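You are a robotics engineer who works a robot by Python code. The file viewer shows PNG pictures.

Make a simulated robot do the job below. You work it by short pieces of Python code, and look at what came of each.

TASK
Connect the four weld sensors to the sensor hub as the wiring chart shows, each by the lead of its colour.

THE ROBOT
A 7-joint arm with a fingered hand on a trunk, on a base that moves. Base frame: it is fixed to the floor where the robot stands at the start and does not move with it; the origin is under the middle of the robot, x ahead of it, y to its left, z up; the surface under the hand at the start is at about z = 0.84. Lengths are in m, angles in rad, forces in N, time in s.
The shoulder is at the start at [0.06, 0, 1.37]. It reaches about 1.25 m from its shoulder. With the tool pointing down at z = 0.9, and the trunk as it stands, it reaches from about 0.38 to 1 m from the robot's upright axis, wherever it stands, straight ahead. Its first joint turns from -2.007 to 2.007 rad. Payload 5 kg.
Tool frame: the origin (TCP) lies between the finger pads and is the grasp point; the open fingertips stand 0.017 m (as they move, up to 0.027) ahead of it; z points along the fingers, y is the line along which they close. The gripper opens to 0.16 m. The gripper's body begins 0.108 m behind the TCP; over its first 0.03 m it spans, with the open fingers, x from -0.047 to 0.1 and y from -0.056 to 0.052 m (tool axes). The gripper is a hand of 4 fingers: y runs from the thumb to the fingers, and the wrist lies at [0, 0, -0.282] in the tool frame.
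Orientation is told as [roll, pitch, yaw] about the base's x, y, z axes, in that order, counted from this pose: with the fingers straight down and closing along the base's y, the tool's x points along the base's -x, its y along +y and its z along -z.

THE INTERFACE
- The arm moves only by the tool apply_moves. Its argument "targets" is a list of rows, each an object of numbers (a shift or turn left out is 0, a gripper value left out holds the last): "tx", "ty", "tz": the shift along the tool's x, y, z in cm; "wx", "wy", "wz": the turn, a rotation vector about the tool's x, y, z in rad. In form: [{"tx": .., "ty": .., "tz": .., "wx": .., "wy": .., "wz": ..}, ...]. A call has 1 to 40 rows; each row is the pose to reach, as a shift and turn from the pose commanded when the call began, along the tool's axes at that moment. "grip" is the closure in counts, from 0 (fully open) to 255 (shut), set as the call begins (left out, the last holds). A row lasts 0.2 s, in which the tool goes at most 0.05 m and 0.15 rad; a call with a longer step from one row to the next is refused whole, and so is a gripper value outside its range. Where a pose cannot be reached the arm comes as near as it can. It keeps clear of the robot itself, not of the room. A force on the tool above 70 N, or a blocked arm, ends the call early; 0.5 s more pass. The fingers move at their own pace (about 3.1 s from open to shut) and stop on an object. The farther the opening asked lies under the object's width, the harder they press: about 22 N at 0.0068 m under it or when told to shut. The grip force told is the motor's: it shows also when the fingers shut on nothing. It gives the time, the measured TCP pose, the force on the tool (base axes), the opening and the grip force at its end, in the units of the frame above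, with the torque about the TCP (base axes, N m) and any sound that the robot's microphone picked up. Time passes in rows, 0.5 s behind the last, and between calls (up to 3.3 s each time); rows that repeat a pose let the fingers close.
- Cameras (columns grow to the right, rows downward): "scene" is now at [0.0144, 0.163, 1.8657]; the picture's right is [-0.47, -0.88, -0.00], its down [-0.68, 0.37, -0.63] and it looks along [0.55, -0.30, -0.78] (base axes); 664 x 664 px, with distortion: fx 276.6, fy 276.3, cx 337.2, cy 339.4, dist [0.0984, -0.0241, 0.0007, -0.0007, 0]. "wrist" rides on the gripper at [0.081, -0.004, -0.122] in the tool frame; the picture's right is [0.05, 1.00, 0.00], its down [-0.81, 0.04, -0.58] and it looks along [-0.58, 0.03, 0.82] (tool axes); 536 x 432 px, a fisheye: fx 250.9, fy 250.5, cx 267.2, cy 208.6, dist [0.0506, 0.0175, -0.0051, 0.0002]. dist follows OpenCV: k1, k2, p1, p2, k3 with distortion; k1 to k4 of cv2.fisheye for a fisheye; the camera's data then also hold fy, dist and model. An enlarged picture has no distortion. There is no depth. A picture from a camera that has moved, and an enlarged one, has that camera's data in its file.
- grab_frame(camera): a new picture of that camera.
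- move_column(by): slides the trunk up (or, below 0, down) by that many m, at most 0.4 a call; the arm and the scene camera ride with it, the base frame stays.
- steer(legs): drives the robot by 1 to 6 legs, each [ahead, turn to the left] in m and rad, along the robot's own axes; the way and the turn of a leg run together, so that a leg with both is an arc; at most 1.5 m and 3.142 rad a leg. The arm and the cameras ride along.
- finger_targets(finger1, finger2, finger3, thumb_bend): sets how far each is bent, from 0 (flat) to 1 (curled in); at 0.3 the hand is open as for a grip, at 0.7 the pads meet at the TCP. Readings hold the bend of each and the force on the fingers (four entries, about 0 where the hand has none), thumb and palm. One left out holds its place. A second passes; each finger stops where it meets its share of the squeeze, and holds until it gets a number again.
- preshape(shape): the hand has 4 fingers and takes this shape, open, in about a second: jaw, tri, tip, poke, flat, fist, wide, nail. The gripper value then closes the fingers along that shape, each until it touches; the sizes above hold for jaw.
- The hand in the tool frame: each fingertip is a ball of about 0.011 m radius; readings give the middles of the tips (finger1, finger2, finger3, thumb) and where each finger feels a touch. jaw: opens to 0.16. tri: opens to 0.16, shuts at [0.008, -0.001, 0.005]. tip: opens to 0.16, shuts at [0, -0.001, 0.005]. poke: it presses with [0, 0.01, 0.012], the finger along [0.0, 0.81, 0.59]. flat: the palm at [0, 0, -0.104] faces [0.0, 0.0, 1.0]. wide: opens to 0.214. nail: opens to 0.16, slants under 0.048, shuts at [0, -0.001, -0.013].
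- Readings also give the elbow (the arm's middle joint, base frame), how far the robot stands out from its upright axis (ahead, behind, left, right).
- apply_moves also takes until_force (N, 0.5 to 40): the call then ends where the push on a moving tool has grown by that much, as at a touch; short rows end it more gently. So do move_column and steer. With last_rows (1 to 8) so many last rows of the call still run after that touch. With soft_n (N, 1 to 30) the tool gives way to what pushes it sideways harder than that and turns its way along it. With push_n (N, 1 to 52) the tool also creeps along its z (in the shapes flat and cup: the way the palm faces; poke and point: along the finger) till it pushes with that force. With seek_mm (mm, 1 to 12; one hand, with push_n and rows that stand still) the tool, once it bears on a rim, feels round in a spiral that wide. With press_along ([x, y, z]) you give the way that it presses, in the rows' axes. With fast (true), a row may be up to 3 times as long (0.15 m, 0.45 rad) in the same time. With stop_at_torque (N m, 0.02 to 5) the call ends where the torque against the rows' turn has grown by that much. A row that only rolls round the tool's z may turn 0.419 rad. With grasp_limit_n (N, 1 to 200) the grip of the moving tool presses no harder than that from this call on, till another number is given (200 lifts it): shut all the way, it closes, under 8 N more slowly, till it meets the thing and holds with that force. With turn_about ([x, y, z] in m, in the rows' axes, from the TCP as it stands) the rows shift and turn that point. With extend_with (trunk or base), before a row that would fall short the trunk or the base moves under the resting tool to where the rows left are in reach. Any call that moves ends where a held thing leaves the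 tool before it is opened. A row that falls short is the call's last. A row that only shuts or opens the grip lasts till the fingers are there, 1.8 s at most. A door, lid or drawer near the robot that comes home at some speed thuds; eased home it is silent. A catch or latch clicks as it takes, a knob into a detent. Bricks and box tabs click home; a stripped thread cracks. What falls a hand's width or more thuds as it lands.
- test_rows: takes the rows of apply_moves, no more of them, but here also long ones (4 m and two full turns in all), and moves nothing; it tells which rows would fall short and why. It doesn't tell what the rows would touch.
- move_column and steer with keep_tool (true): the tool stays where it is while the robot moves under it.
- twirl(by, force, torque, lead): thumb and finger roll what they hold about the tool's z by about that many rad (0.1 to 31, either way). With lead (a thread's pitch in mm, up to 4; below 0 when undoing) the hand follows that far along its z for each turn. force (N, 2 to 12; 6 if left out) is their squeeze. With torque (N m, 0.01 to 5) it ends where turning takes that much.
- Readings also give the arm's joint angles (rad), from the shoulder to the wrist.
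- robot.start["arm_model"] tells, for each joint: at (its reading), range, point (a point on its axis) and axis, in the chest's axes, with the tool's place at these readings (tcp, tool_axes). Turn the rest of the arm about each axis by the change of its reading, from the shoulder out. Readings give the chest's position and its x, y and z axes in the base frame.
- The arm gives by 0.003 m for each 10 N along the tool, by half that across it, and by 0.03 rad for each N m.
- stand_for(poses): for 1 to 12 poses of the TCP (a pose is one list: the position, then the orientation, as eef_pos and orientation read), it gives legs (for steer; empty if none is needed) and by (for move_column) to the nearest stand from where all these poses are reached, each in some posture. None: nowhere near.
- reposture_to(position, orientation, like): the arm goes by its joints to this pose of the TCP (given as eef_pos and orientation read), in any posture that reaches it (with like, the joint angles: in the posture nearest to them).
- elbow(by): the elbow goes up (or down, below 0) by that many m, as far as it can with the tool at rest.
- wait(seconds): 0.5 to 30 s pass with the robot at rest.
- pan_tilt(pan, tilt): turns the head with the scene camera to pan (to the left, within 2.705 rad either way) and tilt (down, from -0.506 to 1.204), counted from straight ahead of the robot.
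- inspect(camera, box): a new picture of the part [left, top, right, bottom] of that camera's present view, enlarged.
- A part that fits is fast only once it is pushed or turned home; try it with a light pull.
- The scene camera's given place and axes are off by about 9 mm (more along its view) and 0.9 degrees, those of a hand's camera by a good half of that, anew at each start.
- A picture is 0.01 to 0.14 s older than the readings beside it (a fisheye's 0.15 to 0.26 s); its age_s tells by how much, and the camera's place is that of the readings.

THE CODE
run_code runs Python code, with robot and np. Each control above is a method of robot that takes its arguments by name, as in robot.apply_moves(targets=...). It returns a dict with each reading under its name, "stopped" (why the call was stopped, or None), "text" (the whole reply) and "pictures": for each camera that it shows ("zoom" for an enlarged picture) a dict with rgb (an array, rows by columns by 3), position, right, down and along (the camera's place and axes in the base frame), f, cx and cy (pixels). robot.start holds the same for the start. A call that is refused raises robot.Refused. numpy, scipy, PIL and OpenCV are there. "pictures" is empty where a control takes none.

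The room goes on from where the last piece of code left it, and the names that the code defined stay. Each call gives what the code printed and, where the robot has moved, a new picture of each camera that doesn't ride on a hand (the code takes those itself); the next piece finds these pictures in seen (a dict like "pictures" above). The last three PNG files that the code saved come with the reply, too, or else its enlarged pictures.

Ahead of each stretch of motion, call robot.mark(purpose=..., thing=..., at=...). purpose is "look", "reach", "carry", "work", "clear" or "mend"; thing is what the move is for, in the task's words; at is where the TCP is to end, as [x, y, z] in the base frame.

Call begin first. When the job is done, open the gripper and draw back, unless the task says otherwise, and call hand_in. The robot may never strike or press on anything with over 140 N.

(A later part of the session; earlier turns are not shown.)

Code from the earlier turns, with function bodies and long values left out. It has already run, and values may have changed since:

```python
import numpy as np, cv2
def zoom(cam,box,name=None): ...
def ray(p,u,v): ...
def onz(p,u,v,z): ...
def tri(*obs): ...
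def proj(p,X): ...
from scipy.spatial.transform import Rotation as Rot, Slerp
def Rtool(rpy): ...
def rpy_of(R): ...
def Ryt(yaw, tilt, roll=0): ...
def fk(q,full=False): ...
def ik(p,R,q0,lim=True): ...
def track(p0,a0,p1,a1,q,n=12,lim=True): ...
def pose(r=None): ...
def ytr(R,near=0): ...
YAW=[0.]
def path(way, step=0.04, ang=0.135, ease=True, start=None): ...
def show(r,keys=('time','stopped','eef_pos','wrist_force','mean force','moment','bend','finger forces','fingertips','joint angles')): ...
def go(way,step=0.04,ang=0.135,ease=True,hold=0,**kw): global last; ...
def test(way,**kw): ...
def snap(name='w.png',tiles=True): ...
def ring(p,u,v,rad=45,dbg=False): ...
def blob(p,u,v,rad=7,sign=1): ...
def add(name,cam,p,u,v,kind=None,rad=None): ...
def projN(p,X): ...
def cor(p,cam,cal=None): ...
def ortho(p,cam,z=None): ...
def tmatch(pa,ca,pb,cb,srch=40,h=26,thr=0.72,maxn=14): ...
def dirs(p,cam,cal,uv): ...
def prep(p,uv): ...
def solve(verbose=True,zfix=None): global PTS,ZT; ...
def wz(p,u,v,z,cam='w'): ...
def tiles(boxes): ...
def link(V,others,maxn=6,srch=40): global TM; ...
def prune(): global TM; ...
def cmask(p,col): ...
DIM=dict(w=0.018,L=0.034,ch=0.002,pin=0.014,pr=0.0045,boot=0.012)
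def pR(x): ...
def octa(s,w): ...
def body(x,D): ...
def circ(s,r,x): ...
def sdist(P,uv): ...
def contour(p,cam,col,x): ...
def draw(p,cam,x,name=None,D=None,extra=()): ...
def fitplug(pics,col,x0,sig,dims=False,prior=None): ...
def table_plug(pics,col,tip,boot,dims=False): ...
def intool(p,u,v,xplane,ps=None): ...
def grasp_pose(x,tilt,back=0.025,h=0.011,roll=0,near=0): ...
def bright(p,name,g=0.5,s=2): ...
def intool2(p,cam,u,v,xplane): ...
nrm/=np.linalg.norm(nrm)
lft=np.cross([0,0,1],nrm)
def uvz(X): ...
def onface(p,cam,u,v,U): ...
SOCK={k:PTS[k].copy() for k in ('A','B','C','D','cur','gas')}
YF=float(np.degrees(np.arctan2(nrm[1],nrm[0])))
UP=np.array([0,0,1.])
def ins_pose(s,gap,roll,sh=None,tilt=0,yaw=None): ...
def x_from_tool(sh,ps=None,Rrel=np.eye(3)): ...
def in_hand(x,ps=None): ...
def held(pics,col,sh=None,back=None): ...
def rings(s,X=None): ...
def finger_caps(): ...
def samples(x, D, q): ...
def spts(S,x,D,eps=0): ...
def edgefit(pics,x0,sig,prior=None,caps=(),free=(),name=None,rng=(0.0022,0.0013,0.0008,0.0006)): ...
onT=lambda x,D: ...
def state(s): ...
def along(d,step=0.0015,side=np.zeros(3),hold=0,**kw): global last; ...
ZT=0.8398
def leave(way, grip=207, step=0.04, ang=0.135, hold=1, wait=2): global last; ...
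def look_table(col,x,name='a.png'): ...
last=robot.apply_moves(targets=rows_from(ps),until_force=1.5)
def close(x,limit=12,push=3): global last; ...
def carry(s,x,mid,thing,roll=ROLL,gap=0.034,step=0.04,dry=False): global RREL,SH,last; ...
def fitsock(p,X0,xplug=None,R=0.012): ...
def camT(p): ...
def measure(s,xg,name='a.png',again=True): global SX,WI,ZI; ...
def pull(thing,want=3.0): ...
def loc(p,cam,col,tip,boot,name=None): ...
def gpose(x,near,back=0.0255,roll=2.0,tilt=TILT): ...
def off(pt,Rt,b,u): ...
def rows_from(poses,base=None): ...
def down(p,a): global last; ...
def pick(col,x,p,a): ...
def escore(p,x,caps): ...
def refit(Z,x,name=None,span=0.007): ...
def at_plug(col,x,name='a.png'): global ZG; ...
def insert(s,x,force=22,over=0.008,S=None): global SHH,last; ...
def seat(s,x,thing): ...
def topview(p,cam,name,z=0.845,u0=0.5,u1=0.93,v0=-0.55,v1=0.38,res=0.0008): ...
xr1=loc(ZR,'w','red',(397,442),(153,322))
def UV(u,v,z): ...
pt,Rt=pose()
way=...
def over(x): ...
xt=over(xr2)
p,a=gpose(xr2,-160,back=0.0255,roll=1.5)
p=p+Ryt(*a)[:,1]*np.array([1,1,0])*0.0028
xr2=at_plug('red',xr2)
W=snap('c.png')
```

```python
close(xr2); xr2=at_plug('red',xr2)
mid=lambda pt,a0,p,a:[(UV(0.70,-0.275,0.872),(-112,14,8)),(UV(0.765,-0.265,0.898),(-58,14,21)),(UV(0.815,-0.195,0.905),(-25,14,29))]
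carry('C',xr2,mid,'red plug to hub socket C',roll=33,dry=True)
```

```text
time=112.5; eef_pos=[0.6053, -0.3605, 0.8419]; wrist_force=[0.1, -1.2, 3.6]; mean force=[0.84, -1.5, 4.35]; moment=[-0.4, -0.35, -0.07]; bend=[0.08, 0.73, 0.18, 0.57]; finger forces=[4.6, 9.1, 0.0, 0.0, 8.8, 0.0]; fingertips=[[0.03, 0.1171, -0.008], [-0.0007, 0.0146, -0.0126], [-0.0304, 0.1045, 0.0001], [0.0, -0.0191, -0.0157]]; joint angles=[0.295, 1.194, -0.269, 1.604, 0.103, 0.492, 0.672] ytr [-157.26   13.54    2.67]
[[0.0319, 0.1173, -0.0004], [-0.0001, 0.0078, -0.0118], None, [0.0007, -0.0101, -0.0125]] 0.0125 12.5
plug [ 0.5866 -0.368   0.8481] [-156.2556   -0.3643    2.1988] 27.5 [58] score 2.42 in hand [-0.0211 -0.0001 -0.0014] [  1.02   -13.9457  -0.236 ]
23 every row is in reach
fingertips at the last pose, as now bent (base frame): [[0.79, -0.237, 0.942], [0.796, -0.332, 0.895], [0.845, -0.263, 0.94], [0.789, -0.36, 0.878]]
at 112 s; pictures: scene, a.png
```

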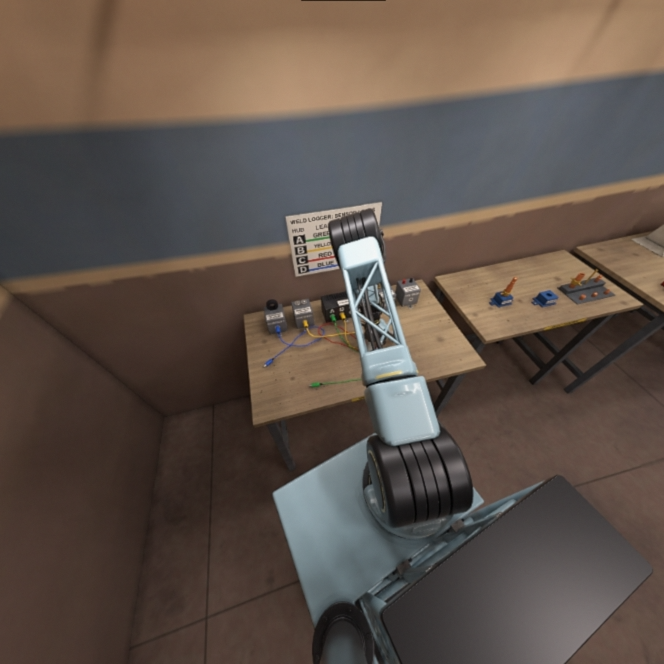

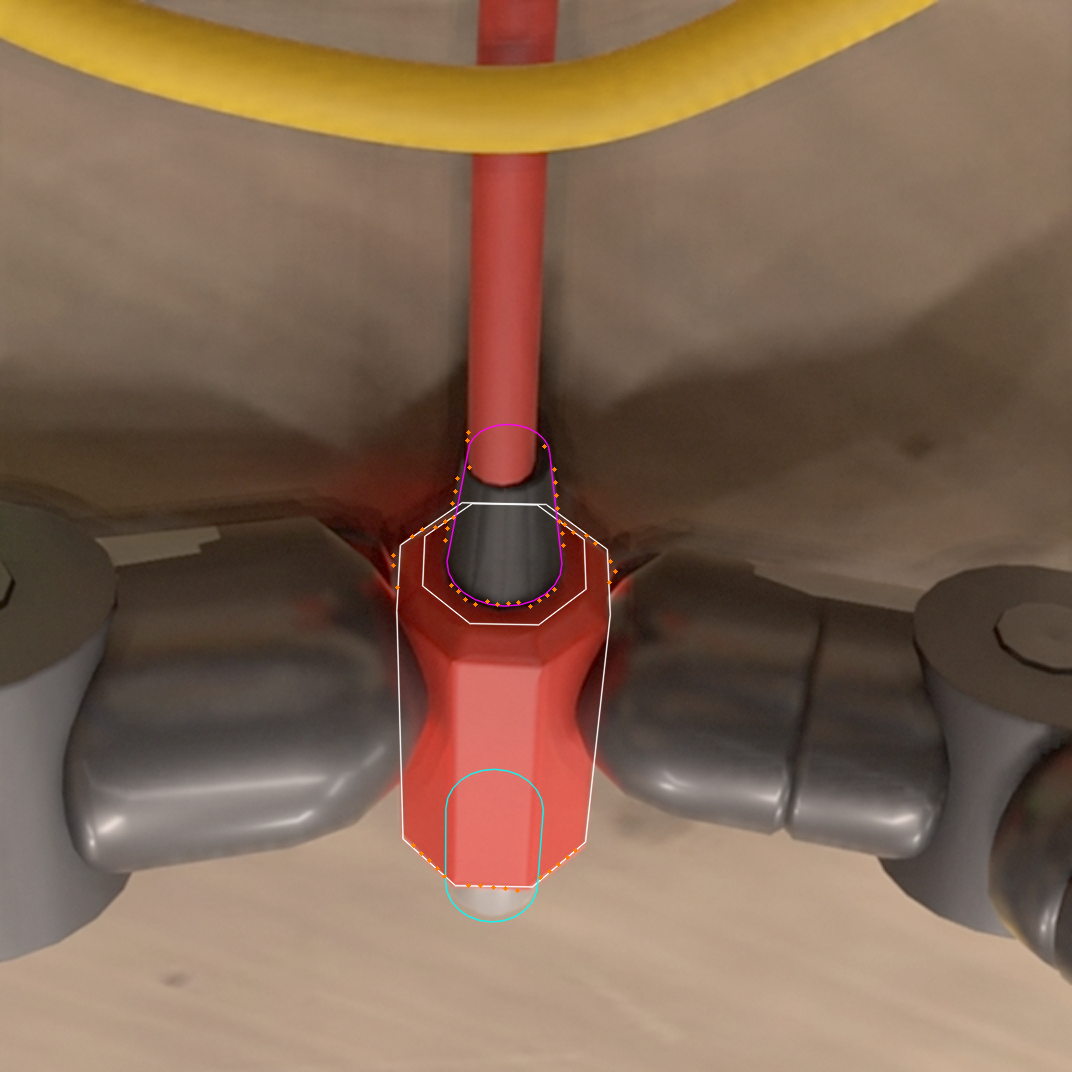

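```python
HP=np.array([[0.03,0.095,0.005],[-0.03,0.095,0.005],[0.03,0.124,-0.014],[-0.03,0.124,-0.014],[0,-0.047,-0.024],[0,-0.076,-0.062]])
def clearance(ps):
    for p_,R_ in ps[::2]:
        P=p_+HP@R_.T; U_=P@nrm; low=P[:,2]<0.957
        print('u,v,z',uvz(p_).round(3),'yaw',ytr(R_,-90)[0].round(0),'table',(P[:,2].min()-0.012-0.84).round(3),'face',(0.907-0.012-U_[low].max()).round(3) if low.any() else '-')
mid=lambda pt,a0,p,a:[(UV(0.70,-0.275,0.878),(-112,14,9)),(UV(0.765,-0.265,0.90),(-58,14,21)),(UV(0.815,-0.195,0.905),(-25,14,29))]
pt,Rt=pose(); a0=ytr(Rt,YAW[0]); p,a=ins_pose('C',0.034,33,in_hand(xr2)[0],tilt=14)
clearance(path([(pt+UP*0.016,tuple(a0))]+mid(pt,a0,p,a)+[(p-nrm*0.02+UP*0.006,(a[0],a[1],a[2]-2)),(p,a)]))
carry('C',xr2,mid,'red plug to hub socket C',roll=33)
xh=measure('C',xr2); Sq=zoom('scene',[270,280,420,430]); bright(Sq,'c.png',0.8,1.3)
```

```text
u,v,z [ 0.671 -0.219  0.862] yaw -156.0 table 0.003 face 0.125
u,v,z [ 0.681 -0.244  0.871] yaw -142.0 table 0.015 face 0.098
u,v,z [ 0.691 -0.264  0.874] yaw -127.0 table 0.021 face 0.079
u,v,z [ 0.7   -0.275  0.878] yaw -112.0 table 0.029 face 0.07
u,v,z [ 0.712 -0.274  0.885] yaw -97.0 table 0.041 face 0.064
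u,v,z [ 0.73  -0.272  0.892] yaw -82.0 table 0.05 face 0.049
u,v,z [ 0.751 -0.268  0.897] yaw -68.0 table 0.052 face 0.039
u,v,z [ 0.773 -0.261  0.901] yaw -53.0 table 0.053 face 0.043
u,v,z [ 0.795 -0.232  0.904] yaw -38.0 table 0.052 face 0.037
u,v,z [ 0.817 -0.191  0.905] yaw -24.0 table 0.05 face 0.033
u,v,z [ 0.84  -0.153  0.883] yaw -13.0 table 0.026 face 0.025
23 every row is in reach
fingertips at the last pose, as now bent (base frame): [[0.79, -0.237, 0.942], [0.796, -0.332, 0.895], [0.845, -0.263, 0.94], [0.789, -0.36, 0.878]]
time=117.5; eef_pos=[0.7965, -0.3364, 0.8738]; wrist_force=[-0.1, 0.1, -0.3]; moment=[0.02, -0.03, 0.0]; bend=[0.15, 0.73, 0.24, 0.58]; finger forces=[0.0, 18.0, 0.0, 0.0, 17.3, 0.0]; fingertips=[[0.0292, 0.1082, -0.0017], [-0.0005, 0.0158, -0.0123], [-0.0295, 0.0975, 0.004], [0.0, -0.0176, -0.0141]]; joint angles=[1.171, 1.665, 1.105, 1.203, -0.803, 0.822, -1.639] ytr [-13.62  12.37  33.75]
time=118.5; eef_pos=[0.7967, -0.3362, 0.8737]; wrist_force=[0.2, 0.1, -0.6]; mean force=[0.09, -0.2, -0.36]; moment=[0.04, -0.01, -0.02]; bend=[0.08, 0.73, 0.07, 0.58]; finger forces=[0.0, 18.3, 0.1, 0.0, 17.3, 0.1]; fingertips=[[0.0301, 0.1162, -0.0082], [-0.0005, 0.0158, -0.0123], [-0.0298, 0.1169, -0.0079], [0.0, -0.0176, -0.0141]]; joint angles=[1.173, 1.663, 1.105, 1.206, -0.805, 0.819, -1.637] ytr [-13.65  12.35  33.64]
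[None, [0.0008, 0.0074, -0.0116], None, [0.001, -0.0093, -0.0106]]
socket [-0.0018  0.0013 -0.0001] n 72 rms 0.47
moved in hand [ 0.0005 -0.0001  0.0001] [-0.7127  0.2122  2.7079] cost 18.1 [59]
angles [-12.693   -0.4431  35.8548] tip-socket [-0.0213  0.0011 -0.005 ]
at 119 s; pictures: scene, b.png, a.png, c.png
```

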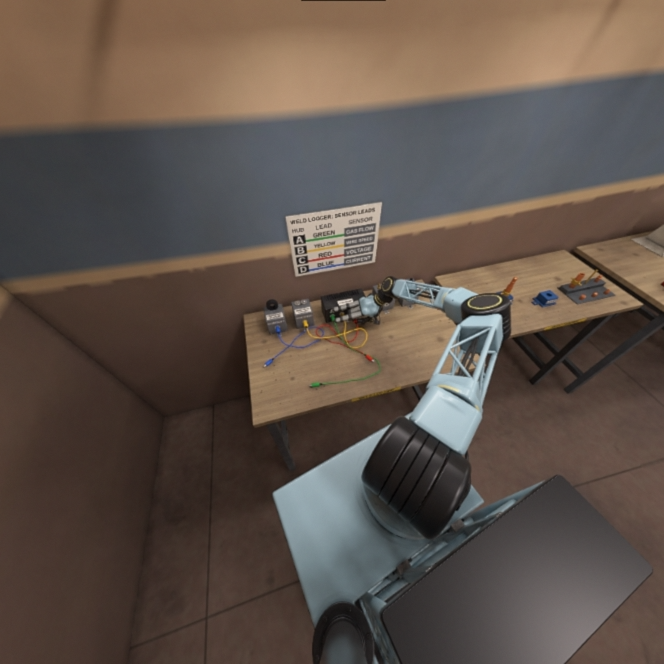

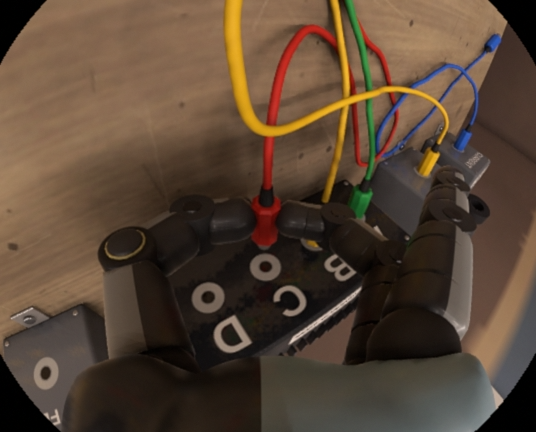

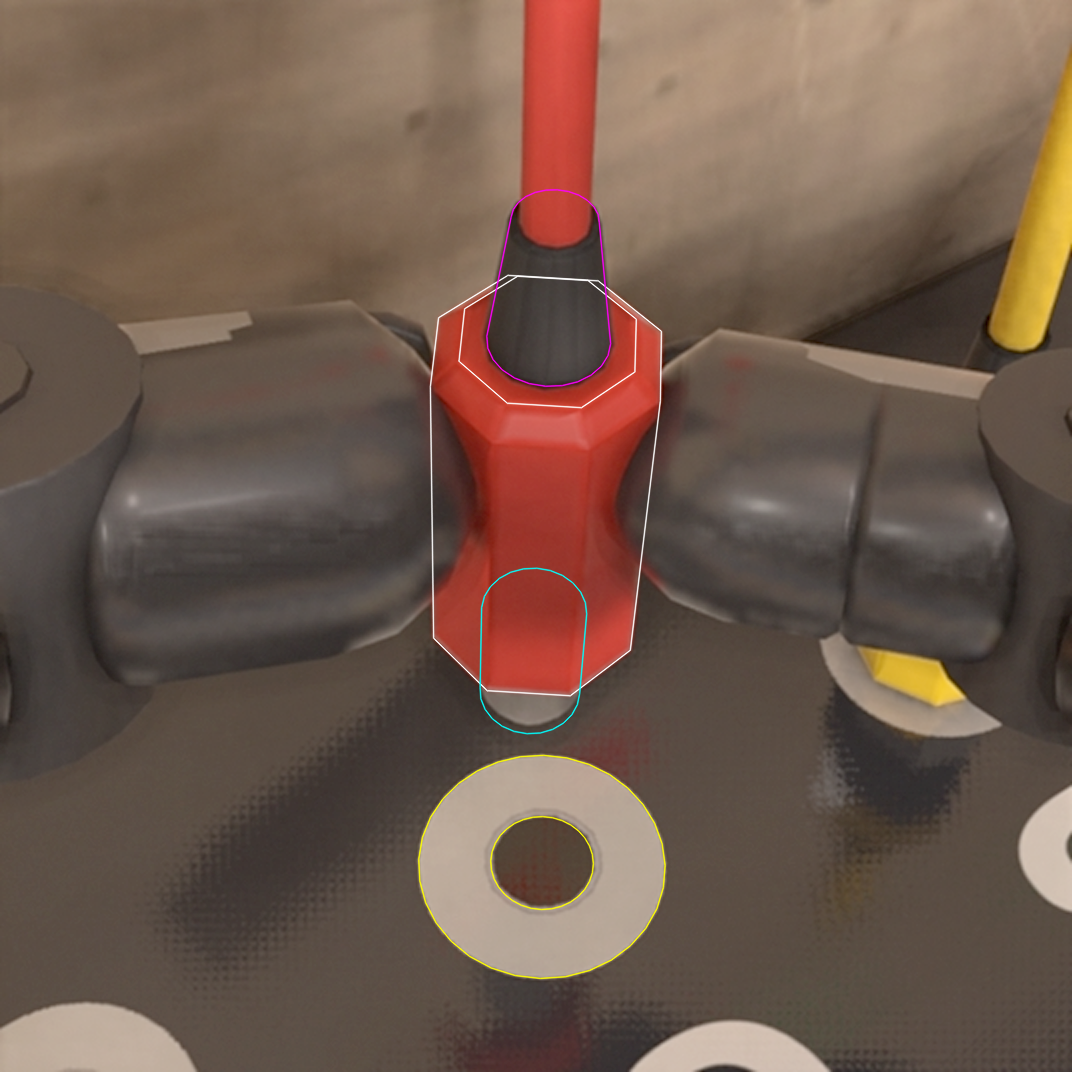

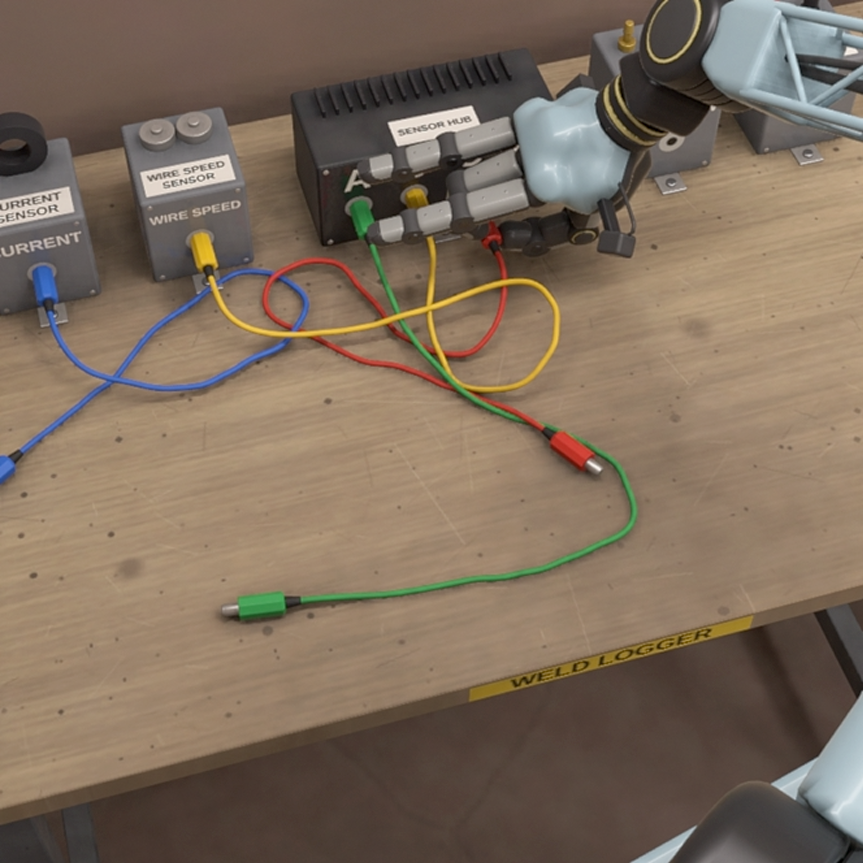

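```python
def insert(s,x,force=22,over=0.008,S=None,roll=35):
    global last,SHH
    S=SOCK[s] if S is None else S
    pt,Rt=pose(); ax=pR(x)[:,0]; rv=np.cross(ax,nrm)+nrm*np.radians(ROLLI-ytr(Rt)[2]); Rn=Rot.from_rotvec(rv).as_matrix()@Rt
    sh=Rt.T@(x[:3]-pt); at=lambda g:S-nrm*g-Rn@sh
    g0=(S-x[:3])@nrm; gs=DIM['pin']+0.004
    n=max(3,int(np.ceil((g0-gs)/0.0045))); ps=[]
    for i in range(1,n+1):
        f=min(1,i/(n-1)); g=g0+(gs-g0)*i/n
        ps.append((at(g)+(1-f)*(pt-at(g0)),Rot.from_rotvec(rv*f).as_matrix()@Rt))
    for g in (0.016,0.014,0.0115,0.0085,0.005,0.001,-0.003,-0.006,-over,-over,-0.003): ps.append((at(g),Rn))
    robot.mark(purpose='work',thing='push the plug into socket '+s,at=[float(v) for v in at(0)])
    r=robot.apply_moves(targets=rows_from(ps),until_force=force); last=r; show(r); SHH=sh; state(s); return r
ROLLI=36
def pull(thing,want=3.0):
    F=-np.array(last['wrist_force'])@nrm; d=(F+want)/2300
    robot.mark(purpose='work',thing='light pull on the '+thing,at=[float(v) for v in pose()[0]-nrm*d])
    r=along(-d,step=0.002,hold=1); print('pull F(u,v,z)',uvz(np.array(r['wrist_force'])).round(1))
seat('C',xh,'red plug')
SO=zoom('scene',[255,290,415,420]); topview(SO,'s','c.png')
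```

```text
time=121.9; eef_pos=[0.8344, -0.3471, 0.8821]; wrist_force=[-0.2, -0.7, -0.5]; moment=[0.01, -0.01, -0.02]; bend=[0.08, 0.73, 0.08, 0.58]; finger forces=[0.0, 17.5, 0.1, 0.0, 17.7, 0.1]; fingertips=[[0.0298, 0.1156, -0.0071], [0.0002, 0.014, -0.012], [-0.0302, 0.1164, -0.0076], [0.0, -0.0176, -0.0141]]; joint angles=[1.11, 1.719, 1.18, 1.04, -0.785, 0.909, -1.7] ytr [-13.35  13.17  35.77]
shoulder-socket [ 0.002  -0.0002  0.0035] F(u,v,z) [-0.  -0.7 -0.5]
[] [None, [-0.0012, 0.0063, -0.0056], None, [-0.0019, -0.0086, -0.0061]]
gap -0.0038
at 122 s; pictures: scene, a.png, c.png
```

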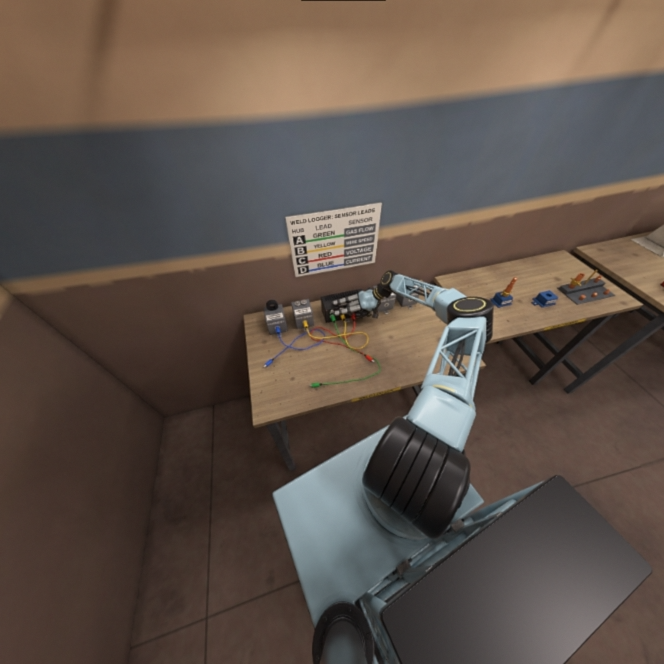

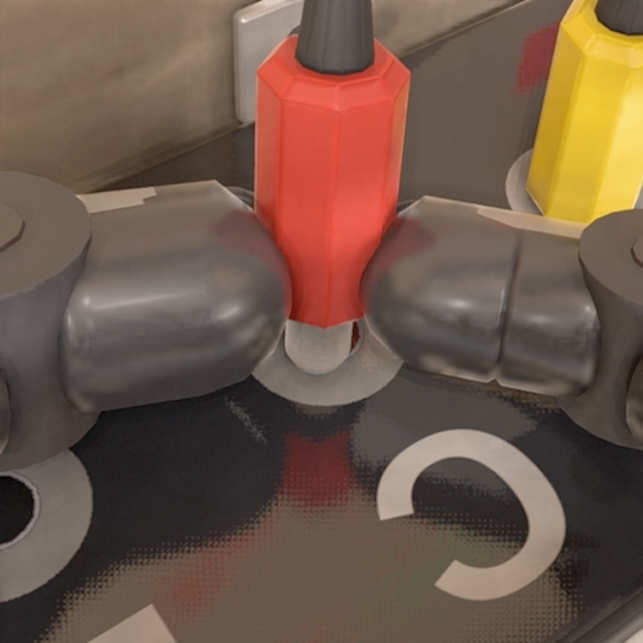

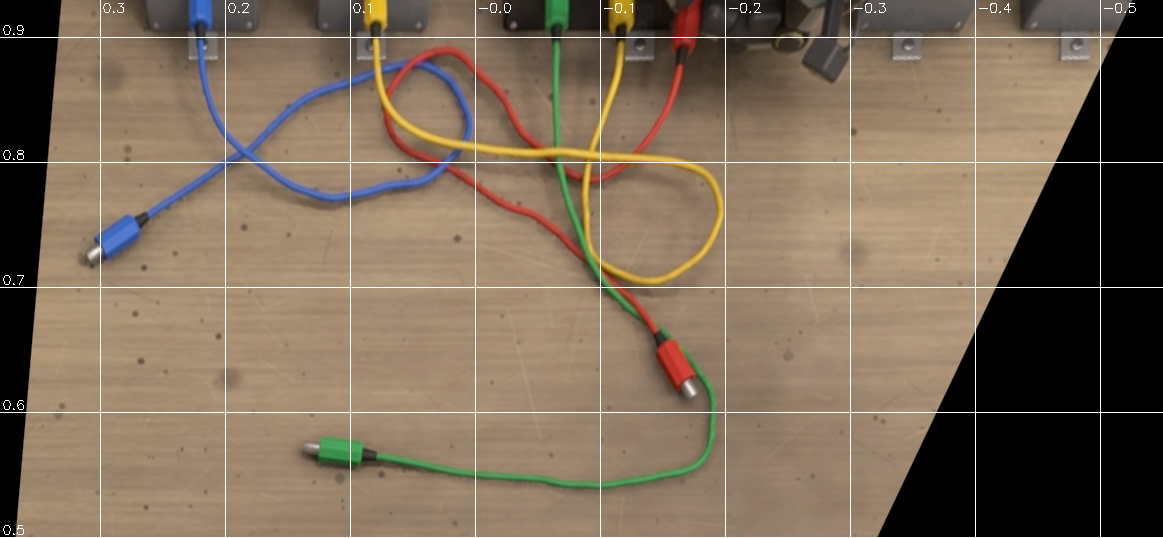

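```python
Zm=zoom('wrist',[190,120,340,270]); W=snap('b.png'); caps=finger_caps(); pt,Rt=pose(); best=[]
for pit in (-14,-8,-2,4,10,16):
    for rl in (0,22):
        for dx in np.arange(-0.008,0.0061,0.001):
            for dz in (-0.008,-0.006,-0.004,-0.002):
                for dy in (-0.002,0):
                    x0=x_from_tool(np.array([dx,dy,dz]),Rrel=Rot.from_euler('YX',[-pit,rl],degrees=True).as_matrix()); best.append((escore(Zm,x0,caps),pit,rl,dx,dz,x0))
best.sort(key=lambda t:-t[0]); print([np.round(b[:5],3) for b in best[:4]])
xm,sd,c,n=edgefit([(Zm,'w')],best[0][5],[0.003,0.003,0.003,0.2,0.2,0.3],caps=caps,name='a.png'); print(in_hand(xm),np.degrees(xm[3:]),uvz(xm[:3]+pR(xm)[:,0]*0.014)-uvz(SX),c)
Sq=zoom('scene',[330,295,380,345]); bright(Sq,'c.png',0.7,1.3)
```

```text
[array([ 2.454, -8.   ,  0.   ,  0.001, -0.008]), array([ 2.418, -8.   ,  0.   ,  0.   , -0.006]), array([ 2.403, -2.   ,  0.   , -0.001, -0.008]), array([ 2.386, -8.   ,  0.   , -0.001, -0.006])]
(array([ 0.0009,  0.0002, -0.0084]), array([-0.2402, -5.7969,  2.8454])) [-17.8735   5.84    38.8855] [-0.0035 -0.0036  0.0052] 34.78290810484748
at 122 s; pictures: b.png, a.png, c.png
```

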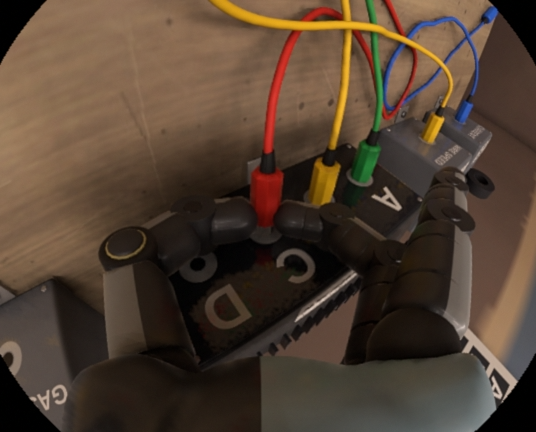

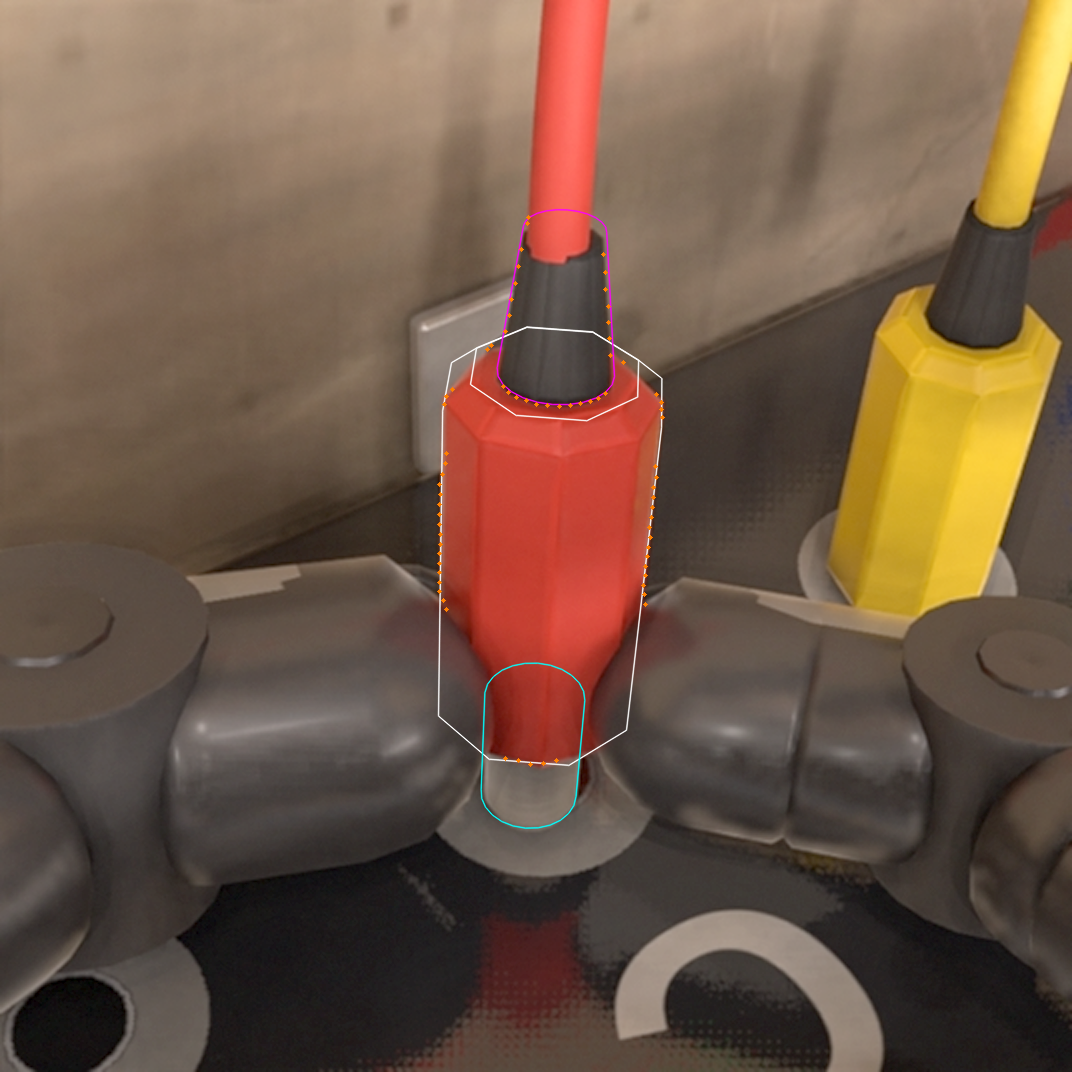

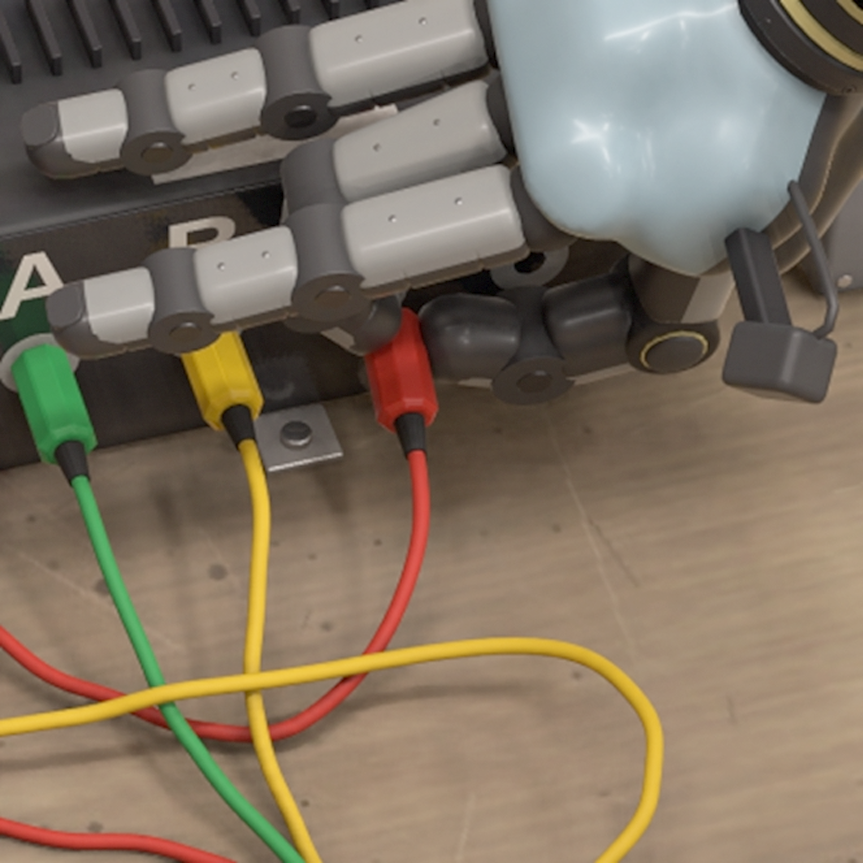

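```python
pt,Rt=pose(); a0=ytr(Rt,YAW[0]); pd=UV(0.752,-0.315,0.848); ad=(-72,6,4.5)
way=[(pt-nrm*0.025+UP*0.002,tuple(a0)),(UV(0.80,-0.235,0.888),(-30,11,26)),(UV(0.762,-0.305,0.868),(-64,7,9)),(pd,ad)]
clearance(path(way,step=0.03,ang=0.12))
robot.mark(purpose='mend',thing='red plug, set down to grip it anew',at=[float(v) for v in pd])
r=go(way,step=0.03,ang=0.12)
if not r['stopped']:
    r=go([(pd-UP*0.009,ad)],step=0.0015,ease=False,until_force=1.2); print(r.get('touch'))
W=snap('b.png'); Zm=zoom('wrist',[190,120,340,270]); bright(Zm,'a.png',0.6,1.5)
```

```text
u,v,z [ 0.874 -0.153  0.883] yaw -13.0 table 0.023 face -0.011
u,v,z [ 0.829 -0.186  0.887] yaw -19.0 table 0.029 face 0.028
u,v,z [ 0.801 -0.234  0.888] yaw -30.0 table 0.036 face 0.041
u,v,z [ 0.784 -0.265  0.885] yaw -42.0 table 0.039 face 0.035
u,v,z [ 0.772 -0.289  0.878] yaw -54.0 table 0.037 face 0.026
u,v,z [ 0.76  -0.307  0.866] yaw -66.0 table 0.019 face 0.022
u,v,z [ 0.752 -0.315  0.848] yaw -72.0 table -0.005 face 0.023
time=125.0; eef_pos=[0.6645, -0.474, 0.8465]; wrist_force=[-0.6, 0.0, 0.9]; moment=[-0.08, -0.03, -0.02]; bend=[0.08, 0.73, 0.08, 0.58]; finger forces=[0.0, 17.4, 0.0, 0.0, 17.4, 0.0]; fingertips=[[0.0298, 0.1156, -0.0071], [0.0002, 0.014, -0.012], [-0.0302, 0.1164, -0.0076], [0.0, -0.0176, -0.0141]]; joint angles=[0.934, 1.255, 0.396, 1.459, -0.853, 0.466, -0.363] ytr [-71.95   5.81   4.62]
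time=126.2; stopped=stopped in row 3: the force on the tool changed by as much as was asked; the commanded pose now lies on the row's line, as far along as the tool got; eef_pos=[0.6645, -0.4743, 0.8449]; wrist_force=[0.3, 0.0, -0.1]; moment=[0.02, 0.01, -0.01]; bend=[0.08, 0.73, 0.08, 0.58]; finger forces=[0.0, 18.1, 0.0, 0.0, 17.8, 0.0]; fingertips=[[0.0298, 0.1156, -0.0071], [0.0002, 0.014, -0.012], [-0.0302, 0.1164, -0.0076], [0.0, -0.0176, -0.0141]]; joint angles=[0.932, 1.257, 0.396, 1.456, -0.853, 0.469, -0.367] ytr [-71.93   5.63   4.45]
[None, [-0.0005, 0.0055, -0.0063], None, [-0.0015, -0.0095, -0.0064]]
at 126 s; pictures: scene, b.png, a.png
```

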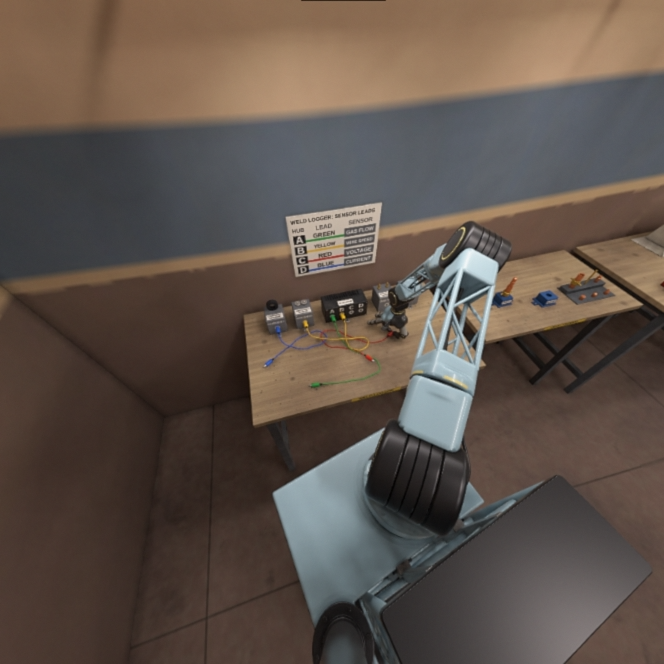

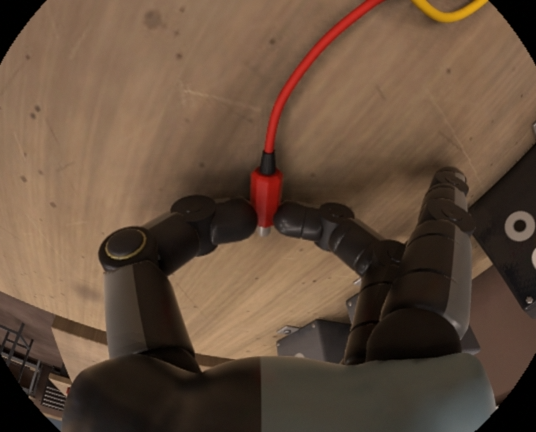

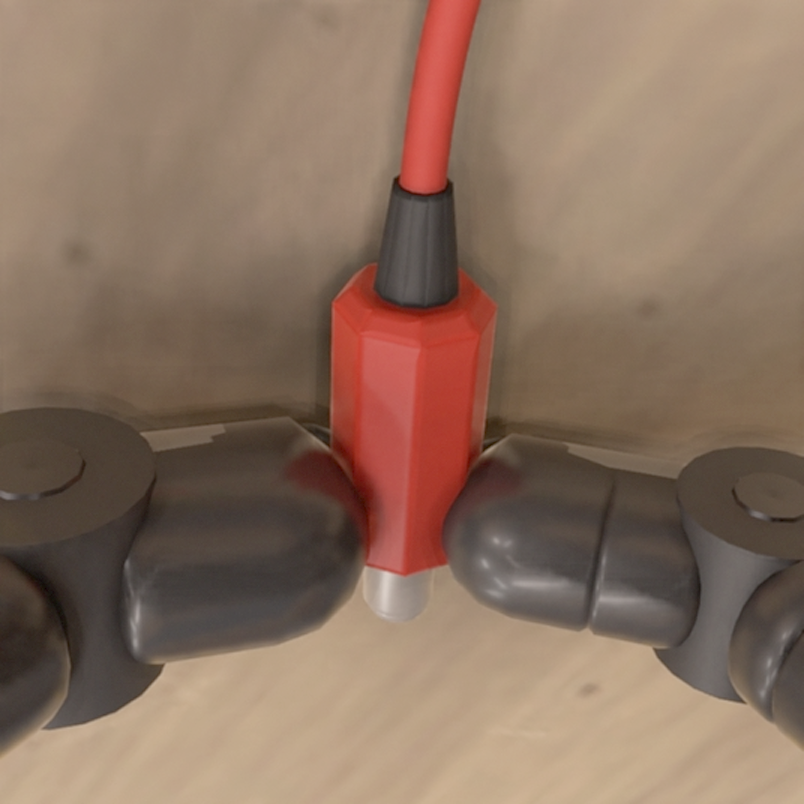

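```python
pt,Rt=pose(); hd=np.radians(-72.3); dv=np.array([np.cos(hd),np.sin(hd),0])
xr2=np.r_[pt+Rt@[0,-0.001,-0.007],hd,0,0]; xr2[2]=ZT+0.0083
p,a=gpose(xr2,-72,back=0.0255,roll=1.8)
robot.mark(purpose='mend',thing='red plug, grip it anew',at=[float(v) for v in p])
r=leave([(p+UP*0.004,a)],step=0.008,ang=0.06,hold=0,wait=2)
ZG=zoom('wrist',[190,120,350,280]); W=snap('b.png'); bright(ZG,'c.png',0.6,1.5)
xr2=refit(ZG,xr2,'a.png')
```

```text
7 rows
time=129.2; eef_pos=[0.6568, -0.4534, 0.8468]; wrist_force=[0.3, -0.4, -0.6]; moment=[0.04, 0.0, 0.04]; bend=[0.03, 0.67, 0.02, 0.53]; finger forces=[0.0, 0.1, 0.0, 0.0, 0.0, 0.1]; fingertips=[[0.0303, 0.1225, -0.0131], [-0.0002, 0.0262, -0.0107], [-0.0299, 0.1232, -0.0137], [-0.0001, -0.0285, -0.0142]]; joint angles=[0.682, 1.175, 0.108, 1.59, -0.948, 0.262, -0.049] ytr [-72.34  13.99   1.95]
plug [ 0.6589 -0.4743  0.8481] [-75.4211   0.0426  -0.0965] 27.6 [42] score 0.99 in hand [-0.0203 -0.0043  0.0036] [ -3.1715 -13.8206  -2.8059]
at 129 s; pictures: scene, b.png, c.png, a.png
```

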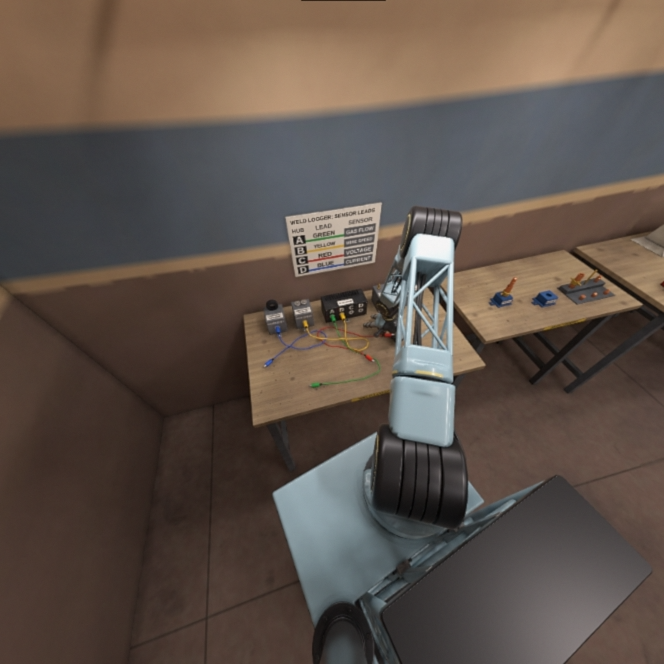

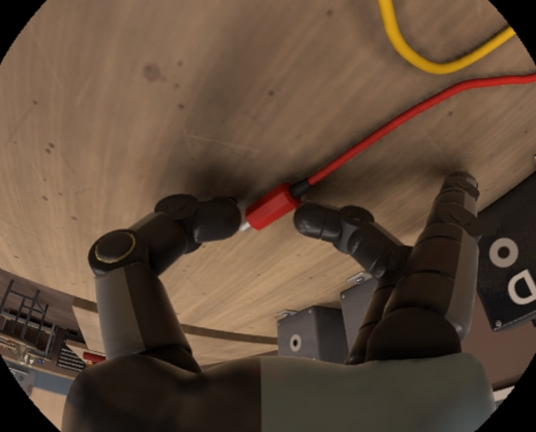

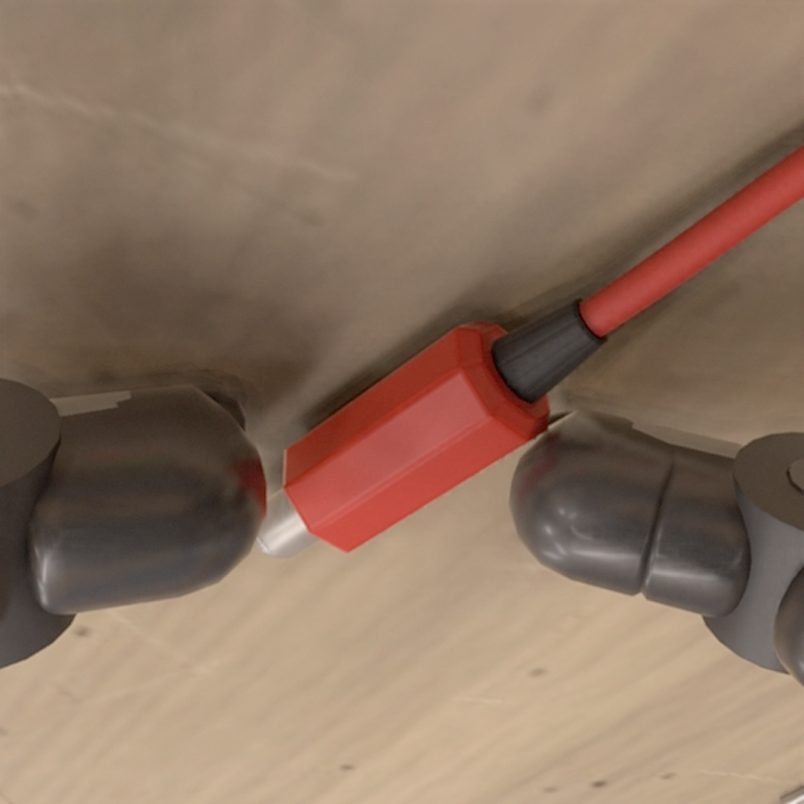

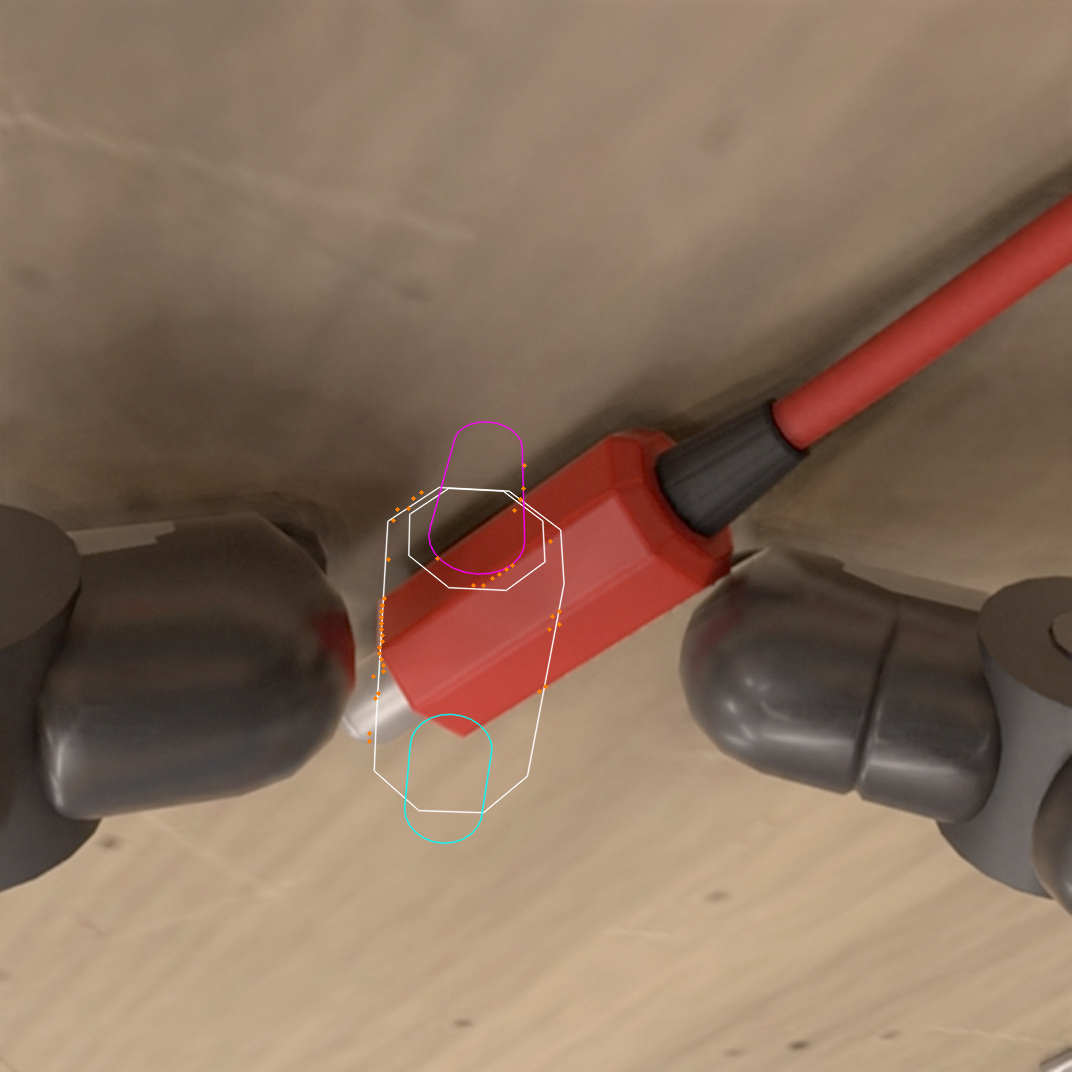

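```python
xr2=loc(ZG,'w','red',(176,365),(396,211),'a.png'); print(uvz(xr2[:3]))
p,a=gpose(xr2,-117,back=0.0255,roll=1.8); pt,Rt=pose(); a0=ytr(Rt,YAW[0])
way=[(pt+UP*0.012,(a0[0]-6,14,2)),(p+UP*0.020,a)]
clearance(path(way,step=0.012,ang=0.11))
r=go(way,step=0.012,ang=0.11,hold=1)
xr2=over(xr2)
```

```text
red [ 0.653  -0.4608  0.8474] -113.7868240442379 44.8 [109]
[ 0.7388 -0.3047  0.8474]
u,v,z [ 0.741 -0.297  0.853] yaw -75.0 table -0.008 face 0.033
u,v,z [ 0.741 -0.296  0.86 ] yaw -85.0 table -0.001 face 0.029
u,v,z [ 0.742 -0.293  0.861] yaw -97.0 table 0.0 face 0.028
u,v,z [ 0.743 -0.287  0.861] yaw -108.0 table 0.0 face 0.026
u,v,z [ 0.744 -0.283  0.861] yaw -114.0 table 0.0 face 0.023
time=131.4; eef_pos=[0.6627, -0.4401, 0.8613]; wrist_force=[-0.1, -0.5, 0.6]; moment=[0.01, -0.01, 0.0]; bend=[0.03, 0.67, 0.02, 0.53]; finger forces=[0.0, 0.0, 0.0, 0.0, 0.0, 0.0]; fingertips=[[0.0303, 0.1225, -0.0131], [-0.0002, 0.0262, -0.0107], [-0.0299, 0.1232, -0.0137], [-0.0001, -0.0285, -0.0142]]; joint angles=[0.559, 1.185, 0.028, 1.487, -0.618, 0.482, 0.424] ytr [-113.72   14.45    1.83]
plug [ 0.6539 -0.4614  0.8477] [-114.945    -0.5599    3.7907] 49.6 [109] score 3.02 in hand [-0.019   0.0001  0.0189] [ -1.287  -14.963    1.6389]
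shift [ 0.0009 -0.0007  0.0003] -1.1582255096997862
at 131 s; pictures: scene, c.png, a.png
```

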